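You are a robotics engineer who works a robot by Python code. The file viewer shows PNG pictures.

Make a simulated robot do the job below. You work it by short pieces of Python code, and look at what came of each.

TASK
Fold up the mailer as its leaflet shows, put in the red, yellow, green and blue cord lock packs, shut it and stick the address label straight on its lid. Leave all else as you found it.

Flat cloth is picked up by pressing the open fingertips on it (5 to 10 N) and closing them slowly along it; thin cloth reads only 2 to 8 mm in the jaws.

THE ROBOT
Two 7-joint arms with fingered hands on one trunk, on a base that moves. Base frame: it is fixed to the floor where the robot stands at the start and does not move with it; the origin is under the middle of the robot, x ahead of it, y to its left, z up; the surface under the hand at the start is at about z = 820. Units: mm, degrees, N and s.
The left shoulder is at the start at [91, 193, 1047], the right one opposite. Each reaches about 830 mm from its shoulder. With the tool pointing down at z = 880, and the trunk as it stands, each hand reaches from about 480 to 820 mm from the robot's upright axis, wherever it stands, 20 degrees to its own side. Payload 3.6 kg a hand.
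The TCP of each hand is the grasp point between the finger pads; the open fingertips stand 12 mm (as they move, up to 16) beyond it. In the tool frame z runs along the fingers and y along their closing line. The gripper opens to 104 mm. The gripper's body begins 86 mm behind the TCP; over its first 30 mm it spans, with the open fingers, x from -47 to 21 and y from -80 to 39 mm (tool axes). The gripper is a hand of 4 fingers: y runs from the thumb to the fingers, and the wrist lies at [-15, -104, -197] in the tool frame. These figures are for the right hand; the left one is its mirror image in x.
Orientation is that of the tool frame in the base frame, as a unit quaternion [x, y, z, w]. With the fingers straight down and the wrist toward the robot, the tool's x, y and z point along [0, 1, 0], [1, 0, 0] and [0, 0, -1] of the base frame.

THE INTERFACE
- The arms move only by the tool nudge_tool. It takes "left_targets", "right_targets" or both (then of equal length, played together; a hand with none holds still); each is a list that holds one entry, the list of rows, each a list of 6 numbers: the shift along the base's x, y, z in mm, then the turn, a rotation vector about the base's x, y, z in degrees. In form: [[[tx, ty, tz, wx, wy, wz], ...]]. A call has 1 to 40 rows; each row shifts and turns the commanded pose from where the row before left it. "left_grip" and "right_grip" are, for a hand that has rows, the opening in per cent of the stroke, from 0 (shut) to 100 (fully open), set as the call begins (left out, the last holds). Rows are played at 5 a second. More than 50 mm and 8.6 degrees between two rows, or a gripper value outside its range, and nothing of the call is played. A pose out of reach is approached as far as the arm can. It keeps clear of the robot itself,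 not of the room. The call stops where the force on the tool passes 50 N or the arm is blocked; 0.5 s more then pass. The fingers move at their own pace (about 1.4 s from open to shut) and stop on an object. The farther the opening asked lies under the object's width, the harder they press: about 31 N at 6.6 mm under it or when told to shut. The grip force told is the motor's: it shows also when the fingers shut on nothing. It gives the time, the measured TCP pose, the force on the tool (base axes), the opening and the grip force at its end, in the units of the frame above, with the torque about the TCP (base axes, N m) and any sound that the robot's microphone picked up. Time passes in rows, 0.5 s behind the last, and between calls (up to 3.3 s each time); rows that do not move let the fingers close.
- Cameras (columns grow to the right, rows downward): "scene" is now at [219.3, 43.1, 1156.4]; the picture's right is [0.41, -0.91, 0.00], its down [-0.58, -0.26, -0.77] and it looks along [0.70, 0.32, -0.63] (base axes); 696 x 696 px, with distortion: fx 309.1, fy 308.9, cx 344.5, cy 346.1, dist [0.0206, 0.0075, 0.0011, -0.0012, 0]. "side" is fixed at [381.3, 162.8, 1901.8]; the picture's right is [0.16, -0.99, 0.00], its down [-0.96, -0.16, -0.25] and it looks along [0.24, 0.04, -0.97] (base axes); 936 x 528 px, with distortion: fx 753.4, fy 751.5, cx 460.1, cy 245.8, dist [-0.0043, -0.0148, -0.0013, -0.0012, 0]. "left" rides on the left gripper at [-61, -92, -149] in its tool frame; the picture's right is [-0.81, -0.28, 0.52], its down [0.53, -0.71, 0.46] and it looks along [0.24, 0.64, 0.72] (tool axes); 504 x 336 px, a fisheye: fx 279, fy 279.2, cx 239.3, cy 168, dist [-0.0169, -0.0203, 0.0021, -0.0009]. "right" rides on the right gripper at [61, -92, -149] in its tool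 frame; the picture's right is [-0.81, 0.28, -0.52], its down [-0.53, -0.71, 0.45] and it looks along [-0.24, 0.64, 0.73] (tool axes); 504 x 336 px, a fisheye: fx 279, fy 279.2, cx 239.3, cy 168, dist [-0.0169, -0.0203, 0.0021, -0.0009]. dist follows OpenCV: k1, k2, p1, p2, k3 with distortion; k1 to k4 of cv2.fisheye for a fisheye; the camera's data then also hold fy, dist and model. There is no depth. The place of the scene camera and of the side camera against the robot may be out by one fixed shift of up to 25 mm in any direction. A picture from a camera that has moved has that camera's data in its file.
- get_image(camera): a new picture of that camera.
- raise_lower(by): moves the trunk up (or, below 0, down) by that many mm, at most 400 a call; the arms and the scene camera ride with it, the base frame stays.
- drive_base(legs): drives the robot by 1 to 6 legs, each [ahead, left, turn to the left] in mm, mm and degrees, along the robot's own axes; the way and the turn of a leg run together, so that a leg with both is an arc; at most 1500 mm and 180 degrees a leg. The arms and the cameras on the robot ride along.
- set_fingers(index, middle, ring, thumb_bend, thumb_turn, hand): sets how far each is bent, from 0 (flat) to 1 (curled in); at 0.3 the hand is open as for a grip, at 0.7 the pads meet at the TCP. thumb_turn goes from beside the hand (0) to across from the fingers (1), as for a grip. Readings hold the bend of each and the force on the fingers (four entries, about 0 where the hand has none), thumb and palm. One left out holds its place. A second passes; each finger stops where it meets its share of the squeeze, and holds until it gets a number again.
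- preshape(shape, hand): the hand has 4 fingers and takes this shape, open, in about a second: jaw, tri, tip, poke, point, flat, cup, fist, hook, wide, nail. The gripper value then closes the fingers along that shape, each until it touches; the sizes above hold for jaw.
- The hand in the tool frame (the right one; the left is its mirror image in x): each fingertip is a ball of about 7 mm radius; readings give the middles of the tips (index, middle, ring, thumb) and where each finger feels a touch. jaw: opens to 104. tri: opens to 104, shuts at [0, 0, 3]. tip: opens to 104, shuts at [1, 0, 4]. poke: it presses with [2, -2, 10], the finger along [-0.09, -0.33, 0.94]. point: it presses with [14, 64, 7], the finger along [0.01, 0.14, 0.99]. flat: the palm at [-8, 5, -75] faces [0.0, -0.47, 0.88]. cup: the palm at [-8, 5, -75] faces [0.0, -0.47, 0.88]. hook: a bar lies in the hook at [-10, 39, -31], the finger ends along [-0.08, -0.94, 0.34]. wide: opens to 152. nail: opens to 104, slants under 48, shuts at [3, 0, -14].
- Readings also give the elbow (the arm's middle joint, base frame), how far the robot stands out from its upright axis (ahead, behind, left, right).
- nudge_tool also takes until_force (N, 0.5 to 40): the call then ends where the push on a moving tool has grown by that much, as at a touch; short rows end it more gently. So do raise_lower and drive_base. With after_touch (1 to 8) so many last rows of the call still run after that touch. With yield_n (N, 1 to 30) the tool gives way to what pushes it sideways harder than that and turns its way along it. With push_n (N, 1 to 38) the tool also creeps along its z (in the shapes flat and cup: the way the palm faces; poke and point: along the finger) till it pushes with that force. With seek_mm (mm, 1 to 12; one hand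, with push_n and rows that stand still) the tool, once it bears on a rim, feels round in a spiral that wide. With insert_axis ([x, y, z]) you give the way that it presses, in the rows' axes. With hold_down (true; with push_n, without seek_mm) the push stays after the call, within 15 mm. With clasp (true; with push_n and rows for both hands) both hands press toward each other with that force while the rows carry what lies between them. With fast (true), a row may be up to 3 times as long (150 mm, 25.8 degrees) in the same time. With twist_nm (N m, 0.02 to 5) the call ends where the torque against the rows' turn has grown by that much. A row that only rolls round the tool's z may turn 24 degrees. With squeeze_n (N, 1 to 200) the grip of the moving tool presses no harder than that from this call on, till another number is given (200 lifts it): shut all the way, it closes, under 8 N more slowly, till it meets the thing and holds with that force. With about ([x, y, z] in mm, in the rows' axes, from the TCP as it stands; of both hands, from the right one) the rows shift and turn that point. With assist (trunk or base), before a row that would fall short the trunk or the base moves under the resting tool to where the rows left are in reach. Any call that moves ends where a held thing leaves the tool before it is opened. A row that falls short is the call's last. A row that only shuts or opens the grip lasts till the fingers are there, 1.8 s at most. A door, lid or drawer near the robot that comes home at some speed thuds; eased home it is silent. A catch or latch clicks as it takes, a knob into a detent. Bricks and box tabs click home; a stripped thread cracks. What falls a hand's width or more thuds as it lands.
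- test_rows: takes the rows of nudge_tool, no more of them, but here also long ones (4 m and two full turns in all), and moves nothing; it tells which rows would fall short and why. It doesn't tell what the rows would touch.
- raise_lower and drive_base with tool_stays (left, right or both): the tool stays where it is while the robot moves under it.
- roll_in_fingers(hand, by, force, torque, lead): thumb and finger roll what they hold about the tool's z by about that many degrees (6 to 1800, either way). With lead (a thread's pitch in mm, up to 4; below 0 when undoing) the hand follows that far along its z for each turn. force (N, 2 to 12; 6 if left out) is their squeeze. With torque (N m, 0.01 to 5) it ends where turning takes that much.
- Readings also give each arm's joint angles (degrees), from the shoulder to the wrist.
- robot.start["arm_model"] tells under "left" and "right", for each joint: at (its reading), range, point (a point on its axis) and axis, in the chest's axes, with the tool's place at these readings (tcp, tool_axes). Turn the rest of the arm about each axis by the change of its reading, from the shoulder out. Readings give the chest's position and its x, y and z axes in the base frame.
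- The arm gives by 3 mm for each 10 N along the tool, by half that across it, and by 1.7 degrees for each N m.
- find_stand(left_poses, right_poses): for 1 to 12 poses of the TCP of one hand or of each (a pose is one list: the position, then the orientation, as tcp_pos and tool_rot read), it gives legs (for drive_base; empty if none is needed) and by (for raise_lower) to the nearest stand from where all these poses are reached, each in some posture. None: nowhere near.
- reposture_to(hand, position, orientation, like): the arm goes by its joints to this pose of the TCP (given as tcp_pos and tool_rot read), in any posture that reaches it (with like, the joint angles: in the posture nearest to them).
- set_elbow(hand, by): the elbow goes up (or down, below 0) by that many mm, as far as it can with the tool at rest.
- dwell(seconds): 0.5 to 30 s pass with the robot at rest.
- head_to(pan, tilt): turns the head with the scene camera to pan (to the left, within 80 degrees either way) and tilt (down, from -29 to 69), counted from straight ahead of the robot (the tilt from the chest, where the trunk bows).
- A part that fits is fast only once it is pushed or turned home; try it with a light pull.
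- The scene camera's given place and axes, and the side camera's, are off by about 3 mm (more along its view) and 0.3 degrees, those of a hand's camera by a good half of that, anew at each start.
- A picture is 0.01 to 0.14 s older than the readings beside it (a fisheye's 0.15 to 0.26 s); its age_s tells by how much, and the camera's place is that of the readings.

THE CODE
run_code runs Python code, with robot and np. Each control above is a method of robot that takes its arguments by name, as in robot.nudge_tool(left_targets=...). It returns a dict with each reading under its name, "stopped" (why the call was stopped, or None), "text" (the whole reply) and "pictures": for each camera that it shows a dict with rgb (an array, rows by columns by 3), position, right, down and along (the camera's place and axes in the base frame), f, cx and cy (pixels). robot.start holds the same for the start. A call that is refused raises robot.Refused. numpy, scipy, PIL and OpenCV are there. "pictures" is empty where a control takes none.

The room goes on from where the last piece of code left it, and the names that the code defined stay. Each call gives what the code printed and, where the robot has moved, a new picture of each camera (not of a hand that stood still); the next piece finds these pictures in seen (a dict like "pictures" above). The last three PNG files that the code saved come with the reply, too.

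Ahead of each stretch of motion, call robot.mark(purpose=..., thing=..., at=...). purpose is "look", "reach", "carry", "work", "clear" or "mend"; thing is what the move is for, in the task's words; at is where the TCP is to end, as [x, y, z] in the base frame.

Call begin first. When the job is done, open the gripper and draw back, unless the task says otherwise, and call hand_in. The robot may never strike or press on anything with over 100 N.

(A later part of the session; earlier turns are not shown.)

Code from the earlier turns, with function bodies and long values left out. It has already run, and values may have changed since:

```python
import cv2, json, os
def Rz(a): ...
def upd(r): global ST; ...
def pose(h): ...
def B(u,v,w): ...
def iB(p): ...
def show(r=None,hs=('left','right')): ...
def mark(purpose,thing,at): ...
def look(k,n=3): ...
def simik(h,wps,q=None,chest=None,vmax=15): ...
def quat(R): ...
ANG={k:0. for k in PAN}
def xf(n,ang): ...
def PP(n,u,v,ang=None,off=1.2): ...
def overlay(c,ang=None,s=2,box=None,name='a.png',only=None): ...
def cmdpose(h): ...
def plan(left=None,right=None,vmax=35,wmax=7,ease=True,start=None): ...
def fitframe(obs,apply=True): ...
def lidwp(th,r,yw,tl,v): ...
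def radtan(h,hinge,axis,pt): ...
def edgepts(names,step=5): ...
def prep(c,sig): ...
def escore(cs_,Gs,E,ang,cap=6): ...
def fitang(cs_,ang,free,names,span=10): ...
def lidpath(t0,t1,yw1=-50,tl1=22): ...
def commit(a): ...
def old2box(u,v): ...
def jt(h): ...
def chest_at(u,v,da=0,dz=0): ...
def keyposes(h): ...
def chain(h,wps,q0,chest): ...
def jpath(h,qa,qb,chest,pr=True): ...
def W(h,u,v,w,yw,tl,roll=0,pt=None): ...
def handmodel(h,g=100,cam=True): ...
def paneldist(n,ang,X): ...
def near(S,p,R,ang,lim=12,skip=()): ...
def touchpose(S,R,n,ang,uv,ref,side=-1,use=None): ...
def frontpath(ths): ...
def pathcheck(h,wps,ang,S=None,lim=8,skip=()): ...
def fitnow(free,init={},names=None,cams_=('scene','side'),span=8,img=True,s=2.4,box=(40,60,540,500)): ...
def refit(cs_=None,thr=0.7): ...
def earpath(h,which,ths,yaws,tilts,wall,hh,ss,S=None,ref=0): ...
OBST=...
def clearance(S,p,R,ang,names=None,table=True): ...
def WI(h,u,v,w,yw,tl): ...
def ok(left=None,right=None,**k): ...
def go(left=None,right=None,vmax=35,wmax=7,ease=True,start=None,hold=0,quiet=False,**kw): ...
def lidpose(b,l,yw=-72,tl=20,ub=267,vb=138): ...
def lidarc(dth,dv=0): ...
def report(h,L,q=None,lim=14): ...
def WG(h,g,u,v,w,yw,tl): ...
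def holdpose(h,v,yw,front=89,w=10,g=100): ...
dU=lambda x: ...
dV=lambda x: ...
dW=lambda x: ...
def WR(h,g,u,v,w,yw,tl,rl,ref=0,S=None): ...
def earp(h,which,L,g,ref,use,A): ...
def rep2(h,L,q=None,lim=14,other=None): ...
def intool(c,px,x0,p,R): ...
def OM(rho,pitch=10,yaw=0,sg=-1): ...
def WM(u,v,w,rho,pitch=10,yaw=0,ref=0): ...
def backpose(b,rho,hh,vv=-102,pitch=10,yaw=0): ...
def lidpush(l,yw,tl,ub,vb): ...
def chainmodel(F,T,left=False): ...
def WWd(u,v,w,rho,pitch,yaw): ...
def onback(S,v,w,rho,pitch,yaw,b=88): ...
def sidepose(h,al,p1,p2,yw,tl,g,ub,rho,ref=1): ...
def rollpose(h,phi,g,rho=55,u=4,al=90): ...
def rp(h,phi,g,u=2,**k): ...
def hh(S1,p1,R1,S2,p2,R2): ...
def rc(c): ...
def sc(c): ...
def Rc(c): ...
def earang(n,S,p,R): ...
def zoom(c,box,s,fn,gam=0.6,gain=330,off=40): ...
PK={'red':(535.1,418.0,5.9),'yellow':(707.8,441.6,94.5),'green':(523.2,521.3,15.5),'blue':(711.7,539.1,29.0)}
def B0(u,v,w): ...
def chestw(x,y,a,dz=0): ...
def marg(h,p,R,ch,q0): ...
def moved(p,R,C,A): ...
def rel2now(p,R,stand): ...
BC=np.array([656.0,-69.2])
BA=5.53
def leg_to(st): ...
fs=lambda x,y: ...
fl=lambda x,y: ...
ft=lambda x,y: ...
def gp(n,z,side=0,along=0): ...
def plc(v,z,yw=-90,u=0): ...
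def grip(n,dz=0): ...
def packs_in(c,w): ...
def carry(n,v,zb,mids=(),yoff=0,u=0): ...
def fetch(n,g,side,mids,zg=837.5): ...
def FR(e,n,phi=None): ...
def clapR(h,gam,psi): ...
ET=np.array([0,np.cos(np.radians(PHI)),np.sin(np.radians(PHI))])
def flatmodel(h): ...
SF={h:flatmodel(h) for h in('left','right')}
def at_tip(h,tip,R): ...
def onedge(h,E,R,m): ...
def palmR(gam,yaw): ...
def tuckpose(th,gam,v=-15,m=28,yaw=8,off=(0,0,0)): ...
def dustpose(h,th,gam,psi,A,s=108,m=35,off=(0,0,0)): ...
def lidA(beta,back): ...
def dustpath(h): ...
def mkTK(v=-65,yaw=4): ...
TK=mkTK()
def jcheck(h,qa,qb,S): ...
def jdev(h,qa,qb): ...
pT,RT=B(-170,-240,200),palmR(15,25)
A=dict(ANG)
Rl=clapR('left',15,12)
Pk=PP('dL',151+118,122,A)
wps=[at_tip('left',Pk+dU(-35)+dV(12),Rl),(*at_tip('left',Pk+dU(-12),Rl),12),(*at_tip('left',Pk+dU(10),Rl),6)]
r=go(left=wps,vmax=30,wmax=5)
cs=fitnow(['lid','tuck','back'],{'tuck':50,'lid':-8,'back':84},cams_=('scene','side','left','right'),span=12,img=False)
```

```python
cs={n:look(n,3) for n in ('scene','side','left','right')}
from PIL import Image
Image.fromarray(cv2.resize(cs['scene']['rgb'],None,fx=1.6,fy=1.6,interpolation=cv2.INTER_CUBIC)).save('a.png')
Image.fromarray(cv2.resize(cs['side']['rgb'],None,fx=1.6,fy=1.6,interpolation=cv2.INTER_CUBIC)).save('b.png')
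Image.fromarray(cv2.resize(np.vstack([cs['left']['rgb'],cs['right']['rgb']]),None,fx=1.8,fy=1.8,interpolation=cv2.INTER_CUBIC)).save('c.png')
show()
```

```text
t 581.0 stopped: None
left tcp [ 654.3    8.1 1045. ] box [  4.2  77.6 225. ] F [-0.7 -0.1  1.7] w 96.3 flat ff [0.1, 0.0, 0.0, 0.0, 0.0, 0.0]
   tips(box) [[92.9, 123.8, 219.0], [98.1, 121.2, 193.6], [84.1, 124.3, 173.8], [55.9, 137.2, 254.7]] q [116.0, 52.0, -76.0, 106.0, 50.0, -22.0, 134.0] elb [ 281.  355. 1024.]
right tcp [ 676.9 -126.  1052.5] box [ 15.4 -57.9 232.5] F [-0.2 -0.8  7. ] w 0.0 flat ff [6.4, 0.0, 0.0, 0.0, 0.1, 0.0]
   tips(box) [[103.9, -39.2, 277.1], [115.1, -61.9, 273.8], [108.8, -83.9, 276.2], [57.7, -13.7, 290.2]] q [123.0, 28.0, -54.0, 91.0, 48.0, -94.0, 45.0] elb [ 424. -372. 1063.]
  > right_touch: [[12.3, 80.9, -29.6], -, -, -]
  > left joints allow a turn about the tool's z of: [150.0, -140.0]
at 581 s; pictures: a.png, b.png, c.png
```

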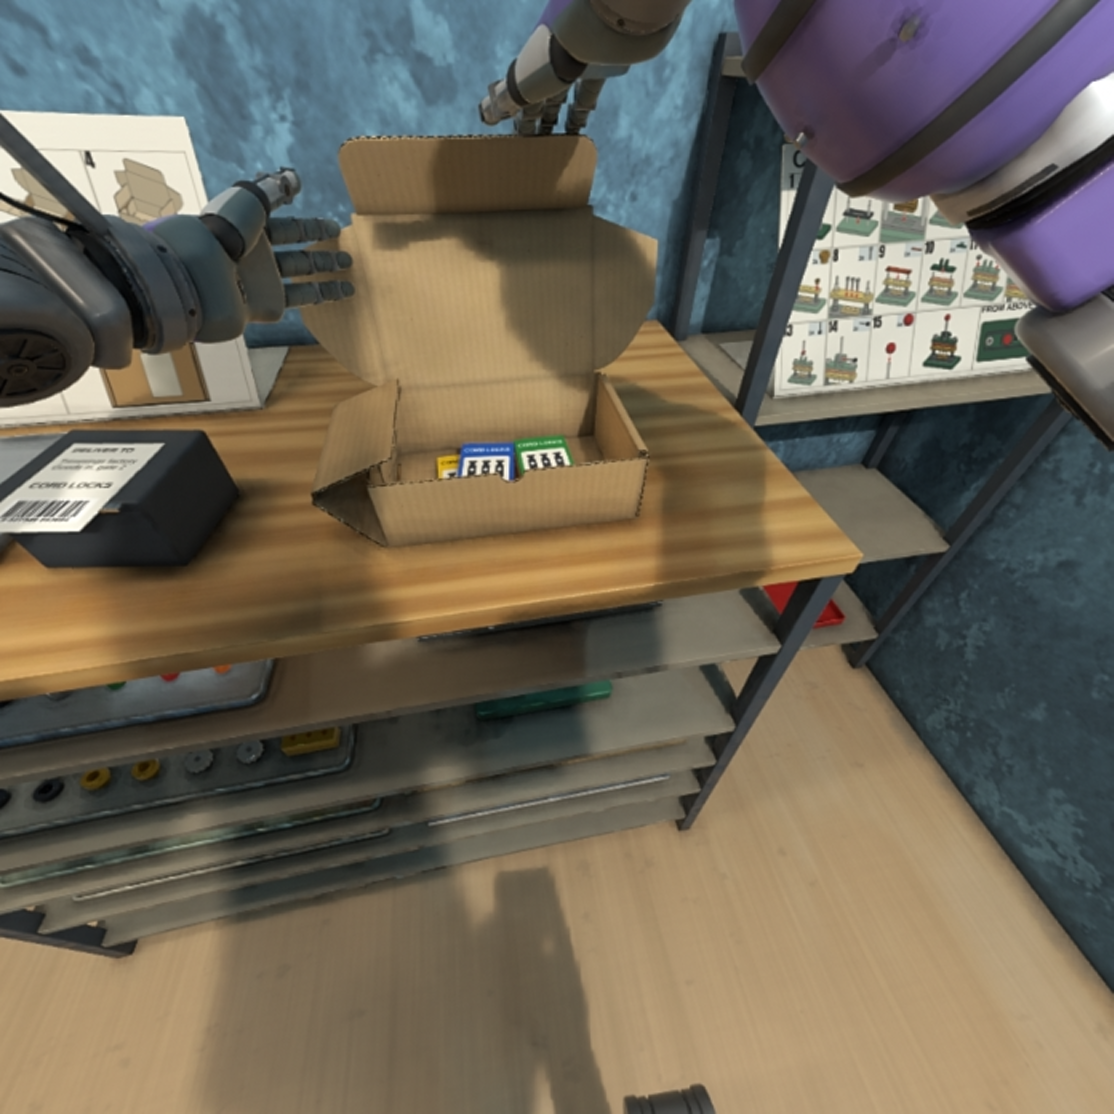

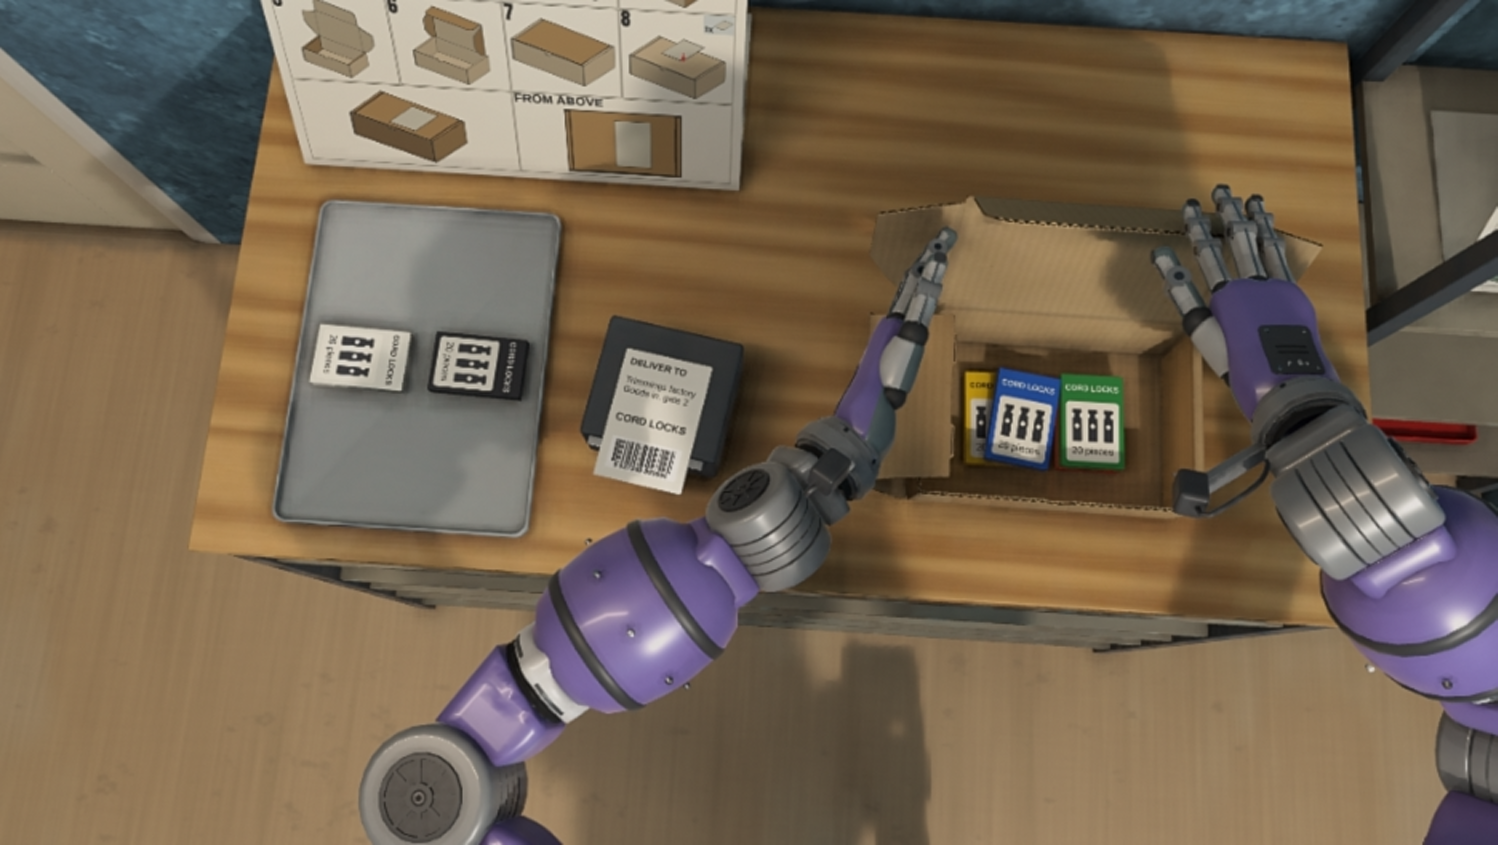

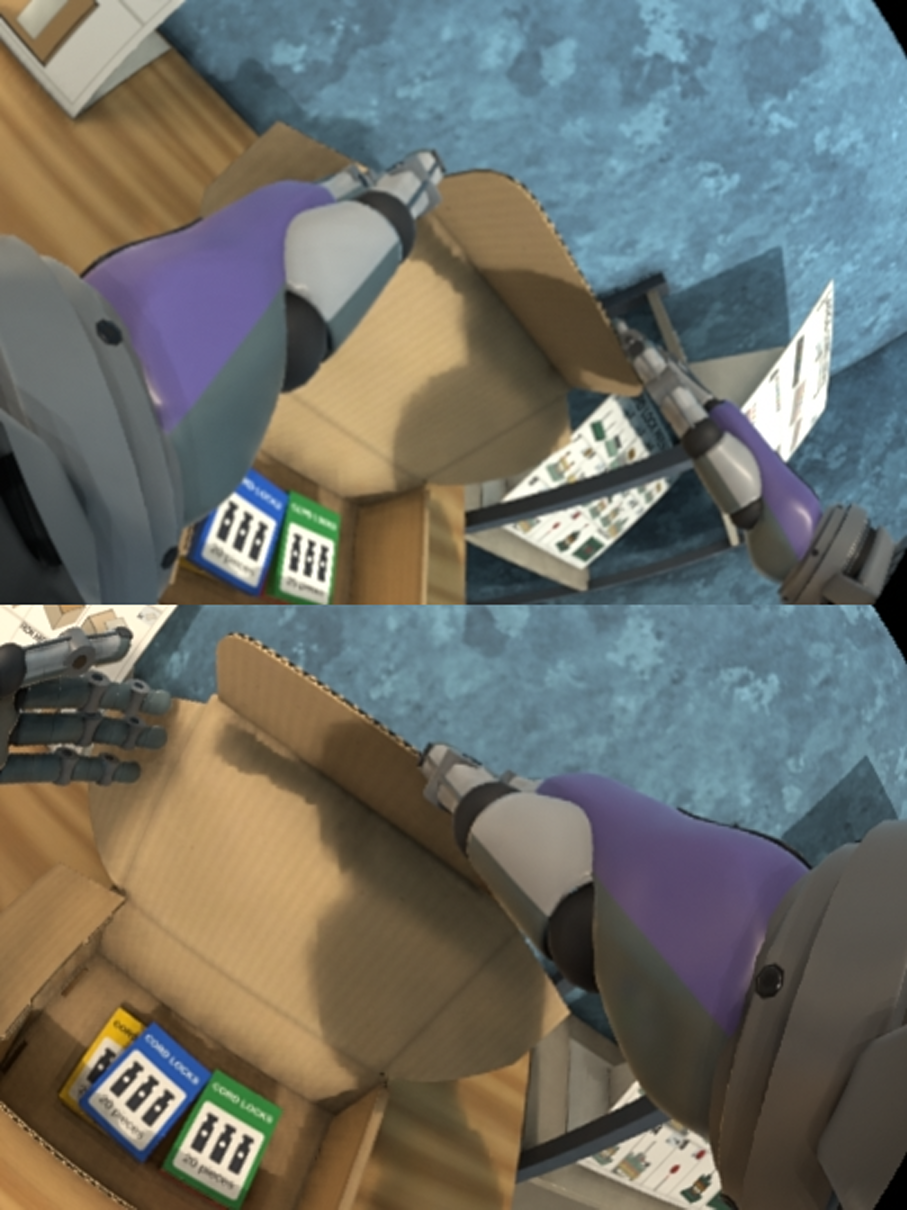

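```python
ANG.update(oL=53,sL=53,iL=53)
cs_=fitnow(['oL','sL','iL','back','lid','tuck','front','dL','dR'],cams_=('scene','side','right'),span=8)
print(ANG,BC,BA)
for w in (20,22,40,44): print(w,packs_in(cs['side'],w),packs_in(cs['right'],w))
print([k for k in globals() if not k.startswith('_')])
print(OBST)
```

```text
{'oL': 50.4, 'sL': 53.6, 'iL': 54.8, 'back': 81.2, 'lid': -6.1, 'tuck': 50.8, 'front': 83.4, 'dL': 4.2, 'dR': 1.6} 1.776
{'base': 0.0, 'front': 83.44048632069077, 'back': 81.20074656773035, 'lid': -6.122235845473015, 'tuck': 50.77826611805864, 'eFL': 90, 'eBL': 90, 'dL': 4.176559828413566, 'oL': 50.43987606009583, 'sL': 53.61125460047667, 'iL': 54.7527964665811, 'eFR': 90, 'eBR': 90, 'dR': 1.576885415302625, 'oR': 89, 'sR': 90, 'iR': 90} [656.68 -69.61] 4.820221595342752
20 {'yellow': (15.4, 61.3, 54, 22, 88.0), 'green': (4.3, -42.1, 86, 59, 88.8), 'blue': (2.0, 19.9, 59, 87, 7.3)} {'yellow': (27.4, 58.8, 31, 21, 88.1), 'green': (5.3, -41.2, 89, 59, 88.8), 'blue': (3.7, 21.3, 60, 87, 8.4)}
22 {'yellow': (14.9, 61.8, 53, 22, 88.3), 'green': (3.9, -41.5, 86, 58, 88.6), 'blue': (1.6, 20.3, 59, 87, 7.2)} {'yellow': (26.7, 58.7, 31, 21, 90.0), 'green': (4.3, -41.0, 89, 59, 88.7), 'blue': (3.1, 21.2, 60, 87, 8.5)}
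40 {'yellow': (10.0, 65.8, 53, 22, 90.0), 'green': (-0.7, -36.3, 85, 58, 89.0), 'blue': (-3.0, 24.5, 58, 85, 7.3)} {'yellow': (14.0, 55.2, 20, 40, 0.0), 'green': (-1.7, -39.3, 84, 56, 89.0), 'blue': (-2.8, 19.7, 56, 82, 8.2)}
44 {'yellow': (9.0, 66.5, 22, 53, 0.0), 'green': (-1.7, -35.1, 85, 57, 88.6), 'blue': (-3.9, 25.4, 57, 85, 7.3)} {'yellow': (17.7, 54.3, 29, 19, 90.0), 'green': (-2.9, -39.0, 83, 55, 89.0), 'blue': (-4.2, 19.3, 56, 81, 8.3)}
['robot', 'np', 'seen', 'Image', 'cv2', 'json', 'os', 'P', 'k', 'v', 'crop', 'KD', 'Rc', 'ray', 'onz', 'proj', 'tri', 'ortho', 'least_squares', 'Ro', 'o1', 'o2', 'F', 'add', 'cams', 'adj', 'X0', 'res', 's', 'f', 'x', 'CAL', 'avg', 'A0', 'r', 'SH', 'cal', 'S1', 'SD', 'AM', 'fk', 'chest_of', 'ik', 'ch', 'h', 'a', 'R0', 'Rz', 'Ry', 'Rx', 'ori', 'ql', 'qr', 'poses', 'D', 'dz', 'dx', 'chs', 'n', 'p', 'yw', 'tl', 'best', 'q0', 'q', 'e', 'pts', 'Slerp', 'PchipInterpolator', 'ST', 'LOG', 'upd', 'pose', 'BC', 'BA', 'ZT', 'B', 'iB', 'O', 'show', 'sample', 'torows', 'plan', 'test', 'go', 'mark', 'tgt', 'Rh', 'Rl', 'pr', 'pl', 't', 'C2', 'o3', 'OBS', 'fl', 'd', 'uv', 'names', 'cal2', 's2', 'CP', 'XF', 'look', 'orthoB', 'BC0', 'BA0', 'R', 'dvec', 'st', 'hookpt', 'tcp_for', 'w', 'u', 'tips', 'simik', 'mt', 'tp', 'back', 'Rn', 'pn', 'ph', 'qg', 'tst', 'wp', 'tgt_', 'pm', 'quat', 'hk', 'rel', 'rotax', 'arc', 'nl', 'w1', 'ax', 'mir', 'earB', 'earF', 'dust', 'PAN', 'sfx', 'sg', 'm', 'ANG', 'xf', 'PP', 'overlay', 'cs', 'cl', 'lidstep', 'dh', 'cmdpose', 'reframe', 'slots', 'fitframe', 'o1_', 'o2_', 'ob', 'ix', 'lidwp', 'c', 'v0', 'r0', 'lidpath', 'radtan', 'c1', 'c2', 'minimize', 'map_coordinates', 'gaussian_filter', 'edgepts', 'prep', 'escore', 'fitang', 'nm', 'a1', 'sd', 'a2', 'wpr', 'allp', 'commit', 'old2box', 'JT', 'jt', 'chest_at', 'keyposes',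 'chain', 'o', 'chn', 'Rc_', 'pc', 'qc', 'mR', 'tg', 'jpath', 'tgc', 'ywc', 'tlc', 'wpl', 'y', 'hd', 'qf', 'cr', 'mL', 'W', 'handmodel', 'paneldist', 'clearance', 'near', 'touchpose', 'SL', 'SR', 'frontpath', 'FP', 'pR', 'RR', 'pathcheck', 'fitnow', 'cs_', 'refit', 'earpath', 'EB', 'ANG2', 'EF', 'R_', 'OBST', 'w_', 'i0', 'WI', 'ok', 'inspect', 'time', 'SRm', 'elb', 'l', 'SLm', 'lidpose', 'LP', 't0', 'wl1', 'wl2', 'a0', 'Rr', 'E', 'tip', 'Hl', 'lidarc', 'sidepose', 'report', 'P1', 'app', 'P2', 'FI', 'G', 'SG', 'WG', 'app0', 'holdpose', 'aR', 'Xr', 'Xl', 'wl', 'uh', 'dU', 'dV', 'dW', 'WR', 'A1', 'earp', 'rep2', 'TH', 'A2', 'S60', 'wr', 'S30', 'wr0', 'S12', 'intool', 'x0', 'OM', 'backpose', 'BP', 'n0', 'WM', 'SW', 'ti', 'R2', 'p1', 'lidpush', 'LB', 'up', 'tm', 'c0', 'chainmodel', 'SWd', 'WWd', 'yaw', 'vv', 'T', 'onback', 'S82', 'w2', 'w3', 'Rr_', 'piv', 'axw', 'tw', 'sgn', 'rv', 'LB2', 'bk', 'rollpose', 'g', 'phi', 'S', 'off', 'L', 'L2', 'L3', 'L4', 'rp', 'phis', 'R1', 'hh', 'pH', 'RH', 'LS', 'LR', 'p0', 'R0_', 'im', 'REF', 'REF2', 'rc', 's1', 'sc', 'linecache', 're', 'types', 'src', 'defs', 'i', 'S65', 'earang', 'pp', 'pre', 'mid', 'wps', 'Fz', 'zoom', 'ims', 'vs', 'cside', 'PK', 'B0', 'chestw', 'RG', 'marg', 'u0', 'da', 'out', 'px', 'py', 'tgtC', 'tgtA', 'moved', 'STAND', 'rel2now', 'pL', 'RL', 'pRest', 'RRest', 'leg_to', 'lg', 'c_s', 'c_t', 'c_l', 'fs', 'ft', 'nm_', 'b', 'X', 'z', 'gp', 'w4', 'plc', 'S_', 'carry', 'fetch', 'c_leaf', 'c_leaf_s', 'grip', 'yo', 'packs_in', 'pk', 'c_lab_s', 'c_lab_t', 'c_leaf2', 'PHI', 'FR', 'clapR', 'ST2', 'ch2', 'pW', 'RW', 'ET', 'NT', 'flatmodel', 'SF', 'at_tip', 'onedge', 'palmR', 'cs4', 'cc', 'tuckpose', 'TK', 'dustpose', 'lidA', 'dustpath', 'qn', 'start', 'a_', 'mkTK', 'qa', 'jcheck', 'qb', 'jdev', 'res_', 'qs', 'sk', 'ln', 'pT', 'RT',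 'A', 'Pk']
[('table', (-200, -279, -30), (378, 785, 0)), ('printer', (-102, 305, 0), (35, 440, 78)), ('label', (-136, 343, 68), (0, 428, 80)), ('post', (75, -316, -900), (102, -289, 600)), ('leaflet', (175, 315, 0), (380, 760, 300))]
at 581 s; pictures: a.png, b.png, c.png
```

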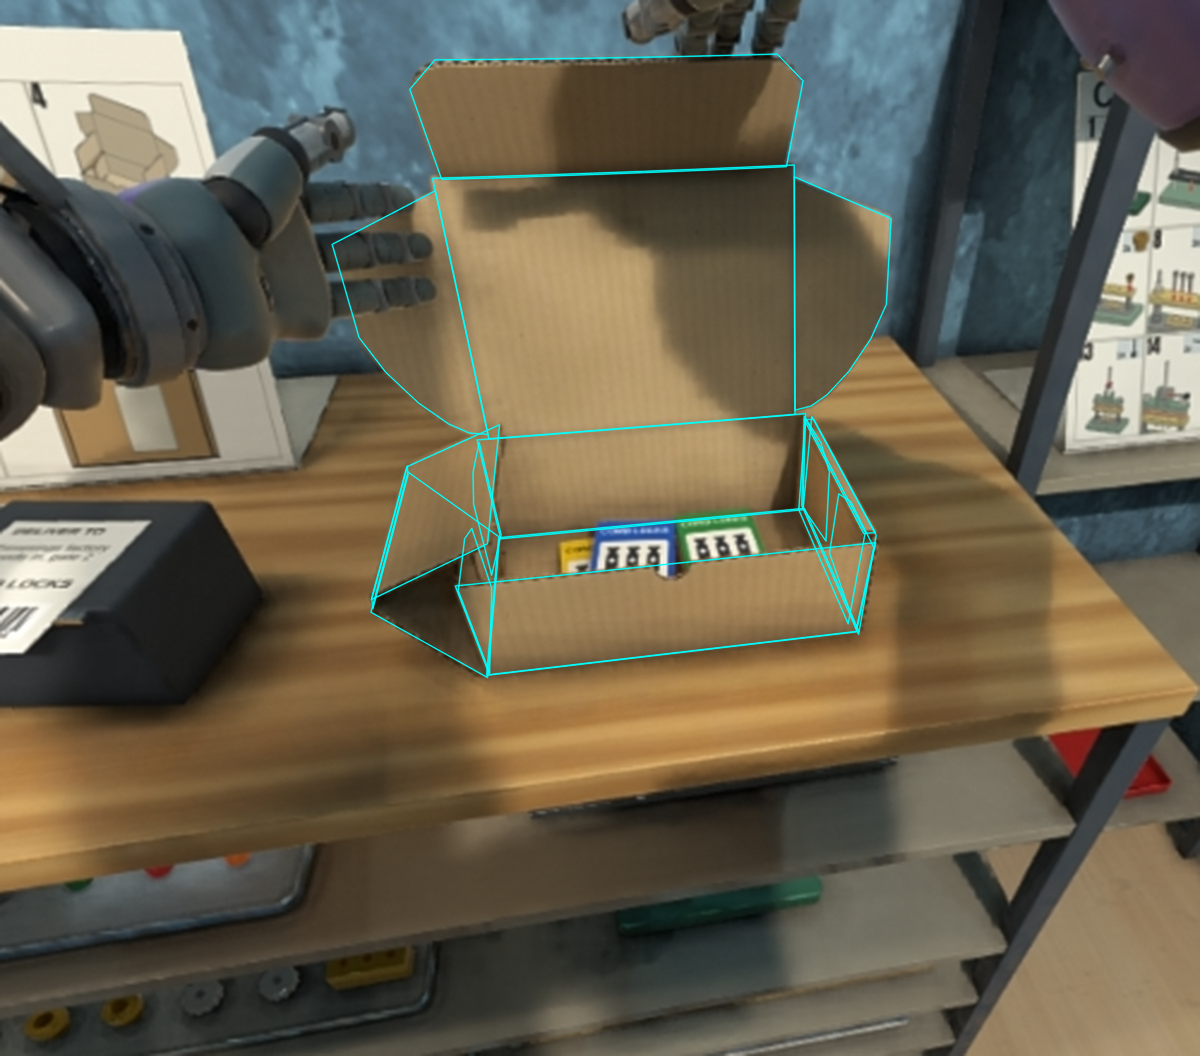

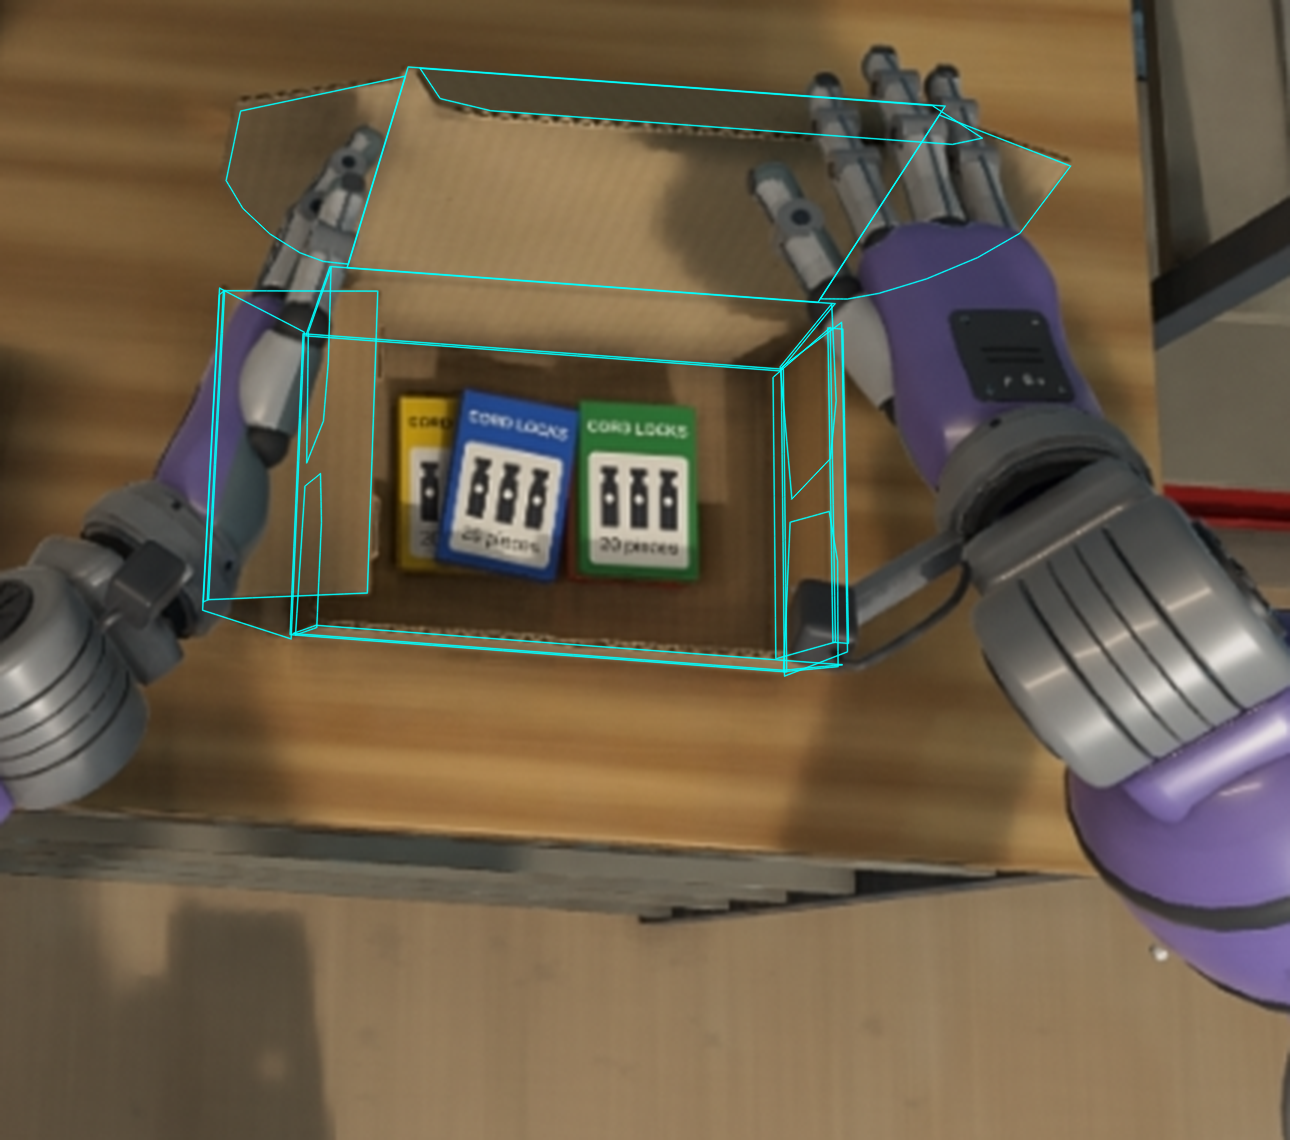

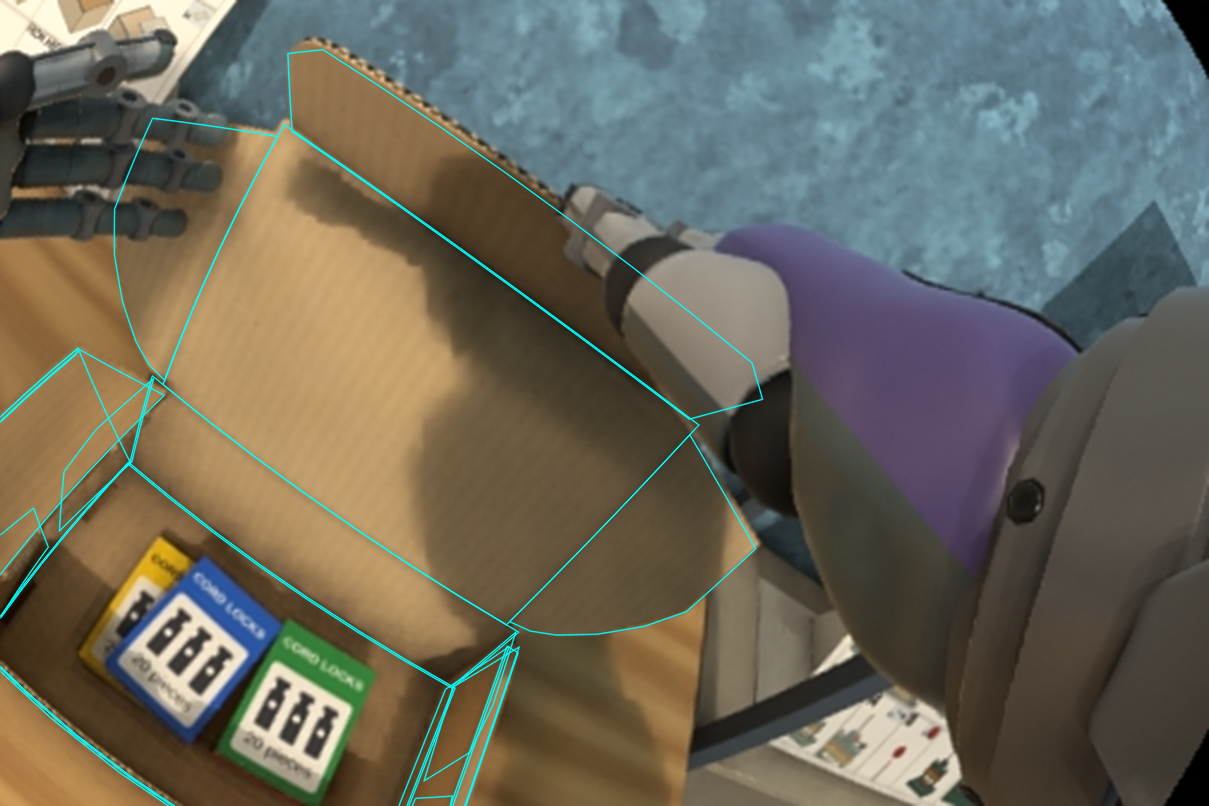

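```python
print(PK)
for w in (14,17,26,29,32): print(w,packs_in(cs['side'],w),packs_in(cs['right'],w))
p,R=pose('right'); print('now',iB(p).round(1), 'edge',iB(PP('tuck',370,-65)).round(1), 'ET',(Rz(BA).T@R@ET).round(2))
pc_,Rc__=cmdpose('right'); print('cmd tip',iB(pc_+Rc__@SF['right'][1,:3]).round(1))
for bk,ld,th in ((81,-6,51),(84,-2,62),(85,0,76),(85,1,90),(85,2,104),(85,2,118)):
    a={**ANG,'back':bk,'lid':ld,'tuck':th}; print((bk,ld,th),'edge',iB(PP('tuck',370,-65,a)).round(1),'hinge',iB(PP('tuck',300,-65,a)).round(1))
```

```text
{'red': (535.0, 417.0, 5.8), 'yellow': (707.8, 441.6, 94.5), 'green': (523.2, 521.3, 15.5), 'blue': (711.7, 539.1, 29.0)}
14 {'yellow': (16.7, 60.8, 54, 22, 90.0), 'green': (5.9, -43.7, 87, 59, 88.7), 'blue': (3.6, 18.6, 59, 87, 7.2)} {'yellow': (29.7, 60.2, 31, 22, 90.0), 'green': (7.0, -41.7, 92, 60, 88.2), 'blue': (5.7, 21.8, 61, 89, 8.4)}
17 {'yellow': (16.0, 61.5, 54, 22, 90.0), 'green': (5.1, -42.9, 87, 59, 88.8), 'blue': (2.8, 19.1, 59, 87, 7.3)} {'yellow': (18.2, 59.8, 21, 52, 0.0), 'green': (6.0, -41.5, 90, 60, 89.0), 'blue': (4.7, 21.6, 60, 88, 8.4)}
26 {'yellow': (13.8, 62.4, 53, 22, 88.0), 'green': (2.8, -40.3, 86, 58, 88.9), 'blue': (0.5, 21.3, 58, 86, 7.3)} {'yellow': (25.1, 57.7, 30, 21, 88.1), 'green': (3.1, -40.7, 88, 58, 89.1), 'blue': (1.8, 20.8, 59, 86, 8.5)}
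29 {'yellow': (12.8, 63.7, 53, 22, 90.0), 'green': (2.1, -39.5, 86, 58, 88.7), 'blue': (-0.1, 21.9, 58, 86, 7.4)} {'yellow': (23.5, 58.1, 20, 31, 3.2), 'green': (2.2, -40.3, 87, 58, 88.7), 'blue': (0.8, 20.5, 58, 85, 8.6)}
32 {'yellow': (12.0, 64.3, 53, 22, 90.0), 'green': (1.3, -38.5, 85, 58, 89.0), 'blue': (-0.9, 22.6, 58, 86, 7.4)} {'yellow': (12.7, 56.4, 50, 20, 88.7), 'green': (1.0, -40.1, 86, 57, 89.0), 'blue': (-0.2, 20.2, 58, 84, 8.6)}
now [ 15.4 -57.9 232.5] edge [ 84.8 -65.  276. ] ET [ 0.96  0.07 -0.28]
cmd tip [116.2 -61.6 269.8]
(81, -6, 51) edge [ 85.2 -65.  275.8] hinge [126.3 -65.  219.2]
(84, -2, 62) edge [ 47.9 -65.  264.5] hinge [104.6 -65.  223.3]
(85, 0, 76) edge [ 29.3 -65.  247.1] hinge [ 95.5 -65.  224.3]
(85, 1, 90) edge [ 23.1 -65.  229.4] hinge [ 92.9 -65.  224.6]
(85, 2, 104) edge [ 21.6 -65.  211.4] hinge [ 90.3 -65.  224.7]
(85, 2, 118) edge [ 26.9 -65.  195.1] hinge [ 90.3 -65.  224.7]
at 581 s; pictures: none, as the robot has not moved
```

```python
A={**ANG,'back':83,'lid':0,'dL':0,'dR':0}
for gam,psi in ((38,10),(38,19),(30,19),(45,19)):
    p,R=dustpose('left',0,gam,psi,A,s=74,m=30)
    print(gam,psi,simik('left',[(p,R)]),near(SF['left'],p,R,A,40))
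Lpre=dustpose('left',0,38,16,A,s=74,m=30,off=(0,32,0))
pl_,Rl_=pose('left')
Lw=[(pl_+Rz(BA)@np.array([-38,30,-8.]),Rl_), dustpose('left',0,32,17,A,s=80,m=30,off=(-36,45,8)),Lpre]
print([iB(p+R@SF['left'][1,:3]).round() for p,R in Lw]); print(simik('left',Lw))
pathcheck('left',Lw,A,SF['left'],15)
pc_,Rc__=cmdpose('right')
Rw=[at_tip('right',B(u,-61.6,w),Rc__) for u,w in ((110,268),(86,259),(66,241),(61,228),(57,217),(58,207))]
print(simik('right',Rw)); print(near(SF['right'],*Rw[-1],{**A,'tuck':118},30))
ok(left=Lw,right=Rw,vmax=14)
a=plan(Lw,Rw,14,5); print(len(a['left_targets'][0])); print(np.cumsum(np.array(a['left_targets'][0])[:,:3]@Rz(BA),0).round()[:8].tolist(),np.cumsum(np.array(a['right_targets'][0])[:,:3]@Rz(BA),0).round()[:8].tolist())
```

```text
38 10 (array([ 87.,  36., -28.,  71., 117., -58.,  36.]), np.float64(0.0), array([293., 300., 911.])) {'dL': (1, 11)}
38 19 (array([ 92.,  38., -33.,  70., 118., -59.,  47.]), np.float64(0.0), array([299., 307., 932.])) {'dL': (1, 11)}
30 19 (array([ 95.,  45., -45.,  81., 116., -43.,  56.]), np.float64(0.0), array([281., 334., 950.])) {'dL': (1, 11)}
45 19 (array([ 94.,  31., -26.,  58., 117., -72.,  40.]), np.float64(0.0), array([321., 283., 934.])) {'dL': (1, 11)}
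[array([ 60., 151., 186.]), array([ 87., 211., 154.]), array([122., 195., 141.])]
(array([ 89.,  35., -21.,  67., 112., -67.,  42.]), np.float64(0.0), array([299., 298., 917.]))
left near: {'lid': (14, 1, 0.0), 'dL': (6, 1, 0.0)}
(array([128.,  40., -72., 111.,  54., -87.,  63.]), np.float64(0.0), array([ 397., -428., 1071.]))
{'tuck': (-7, 1)}
16
[[-7.0, 3.0, -1.0], [-20.0, 10.0, -3.0], [-31.0, 18.0, -5.0], [-37.0, 26.0, -7.0], [-38.0, 34.0, -9.0], [-36.0, 46.0, -11.0], [-34.0, 61.0, -13.0], [-31.0, 76.0, -16.0]] [[-3.0, 0.0, -1.0], [-9.0, 0.0, -3.0], [-15.0, 0.0, -5.0], [-21.0, 0.0, -7.0], [-27.0, 0.0, -9.0], [-33.0, 0.0, -12.0], [-38.0, 0.0, -16.0], [-43.0, 0.0, -20.0]]
at 581 s; pictures: scene, side
```

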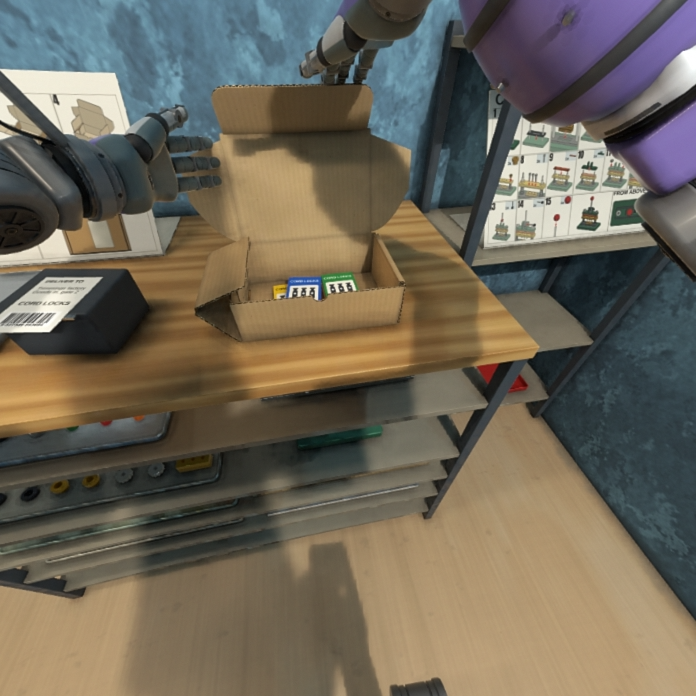

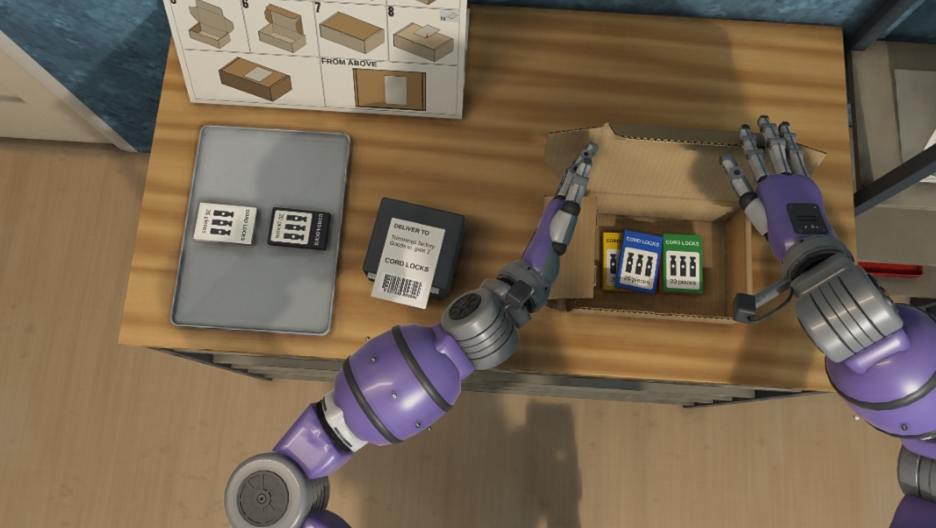

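```python
mark('work','tuck of the mailer',Rw[3][0])
r=go(left=Lw,right=Rw[:4],vmax=15,wmax=5)
cs_=fitnow(['back','lid','tuck','du','dv','yaw'],dict(back=83,lid=0,tuck=88),cams_=('scene','side','right'),span=8); print(BC,BA)
```

```text
t 585.0 stopped: None
left tcp [661.2 124.3 998.3] box [ 20.8 192.8 178.3] F [ 0.8  0.1 -0.1] w 96.3 flat ff [0.0, 0.0, 0.0, 0.0, 0.0, 0.1]
   tips(box) [[119.6, 200.9, 163.6], [121.4, 194.4, 138.4], [108.0, 200.9, 119.0], [93.3, 230.4, 199.2]] q [100.0, 47.0, -54.0, 66.0, 142.0, -54.0, 30.0] elb [284. 336. 974.]
right tcp [ 622.3 -130.1 1013.5] box [-39.3 -57.4 193.5] F [-2.   0.1  9.5] w 0.0 flat ff [4.7, 1.8, 1.4, 0.0, 3.7, 0.0]
   tips(box) [[49.2, -39.7, 242.7], [60.6, -61.2, 238.8], [54.2, -84.0, 241.5], [1.0, -12.8, 252.2]] q [116.0, 34.0, -54.0, 110.0, 47.0, -97.0, 54.0] elb [ 411. -403. 1025.]
  > right_touch: [[12.1, 94.5, -23.2], [-10.8, 104.3, -15.8], [-32.8, 96.3, -21.1], [41.9, 60.9, -43.3]]
  > left joints allow a turn about the tool's z of: [70.0, -60.0]
  > right joints allow a turn about the tool's z of: [140.0, -140.0]
{'back': 88.6, 'lid': 5.1, 'tuck': 75.6, 'du': 3.9, 'dv': 1.3, 'yaw': 0.6} 1.857
[660.43 -67.94] 5.469150871044511
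at 585 s; pictures: scene, right, left, side, a.png, b.png, c.png
```

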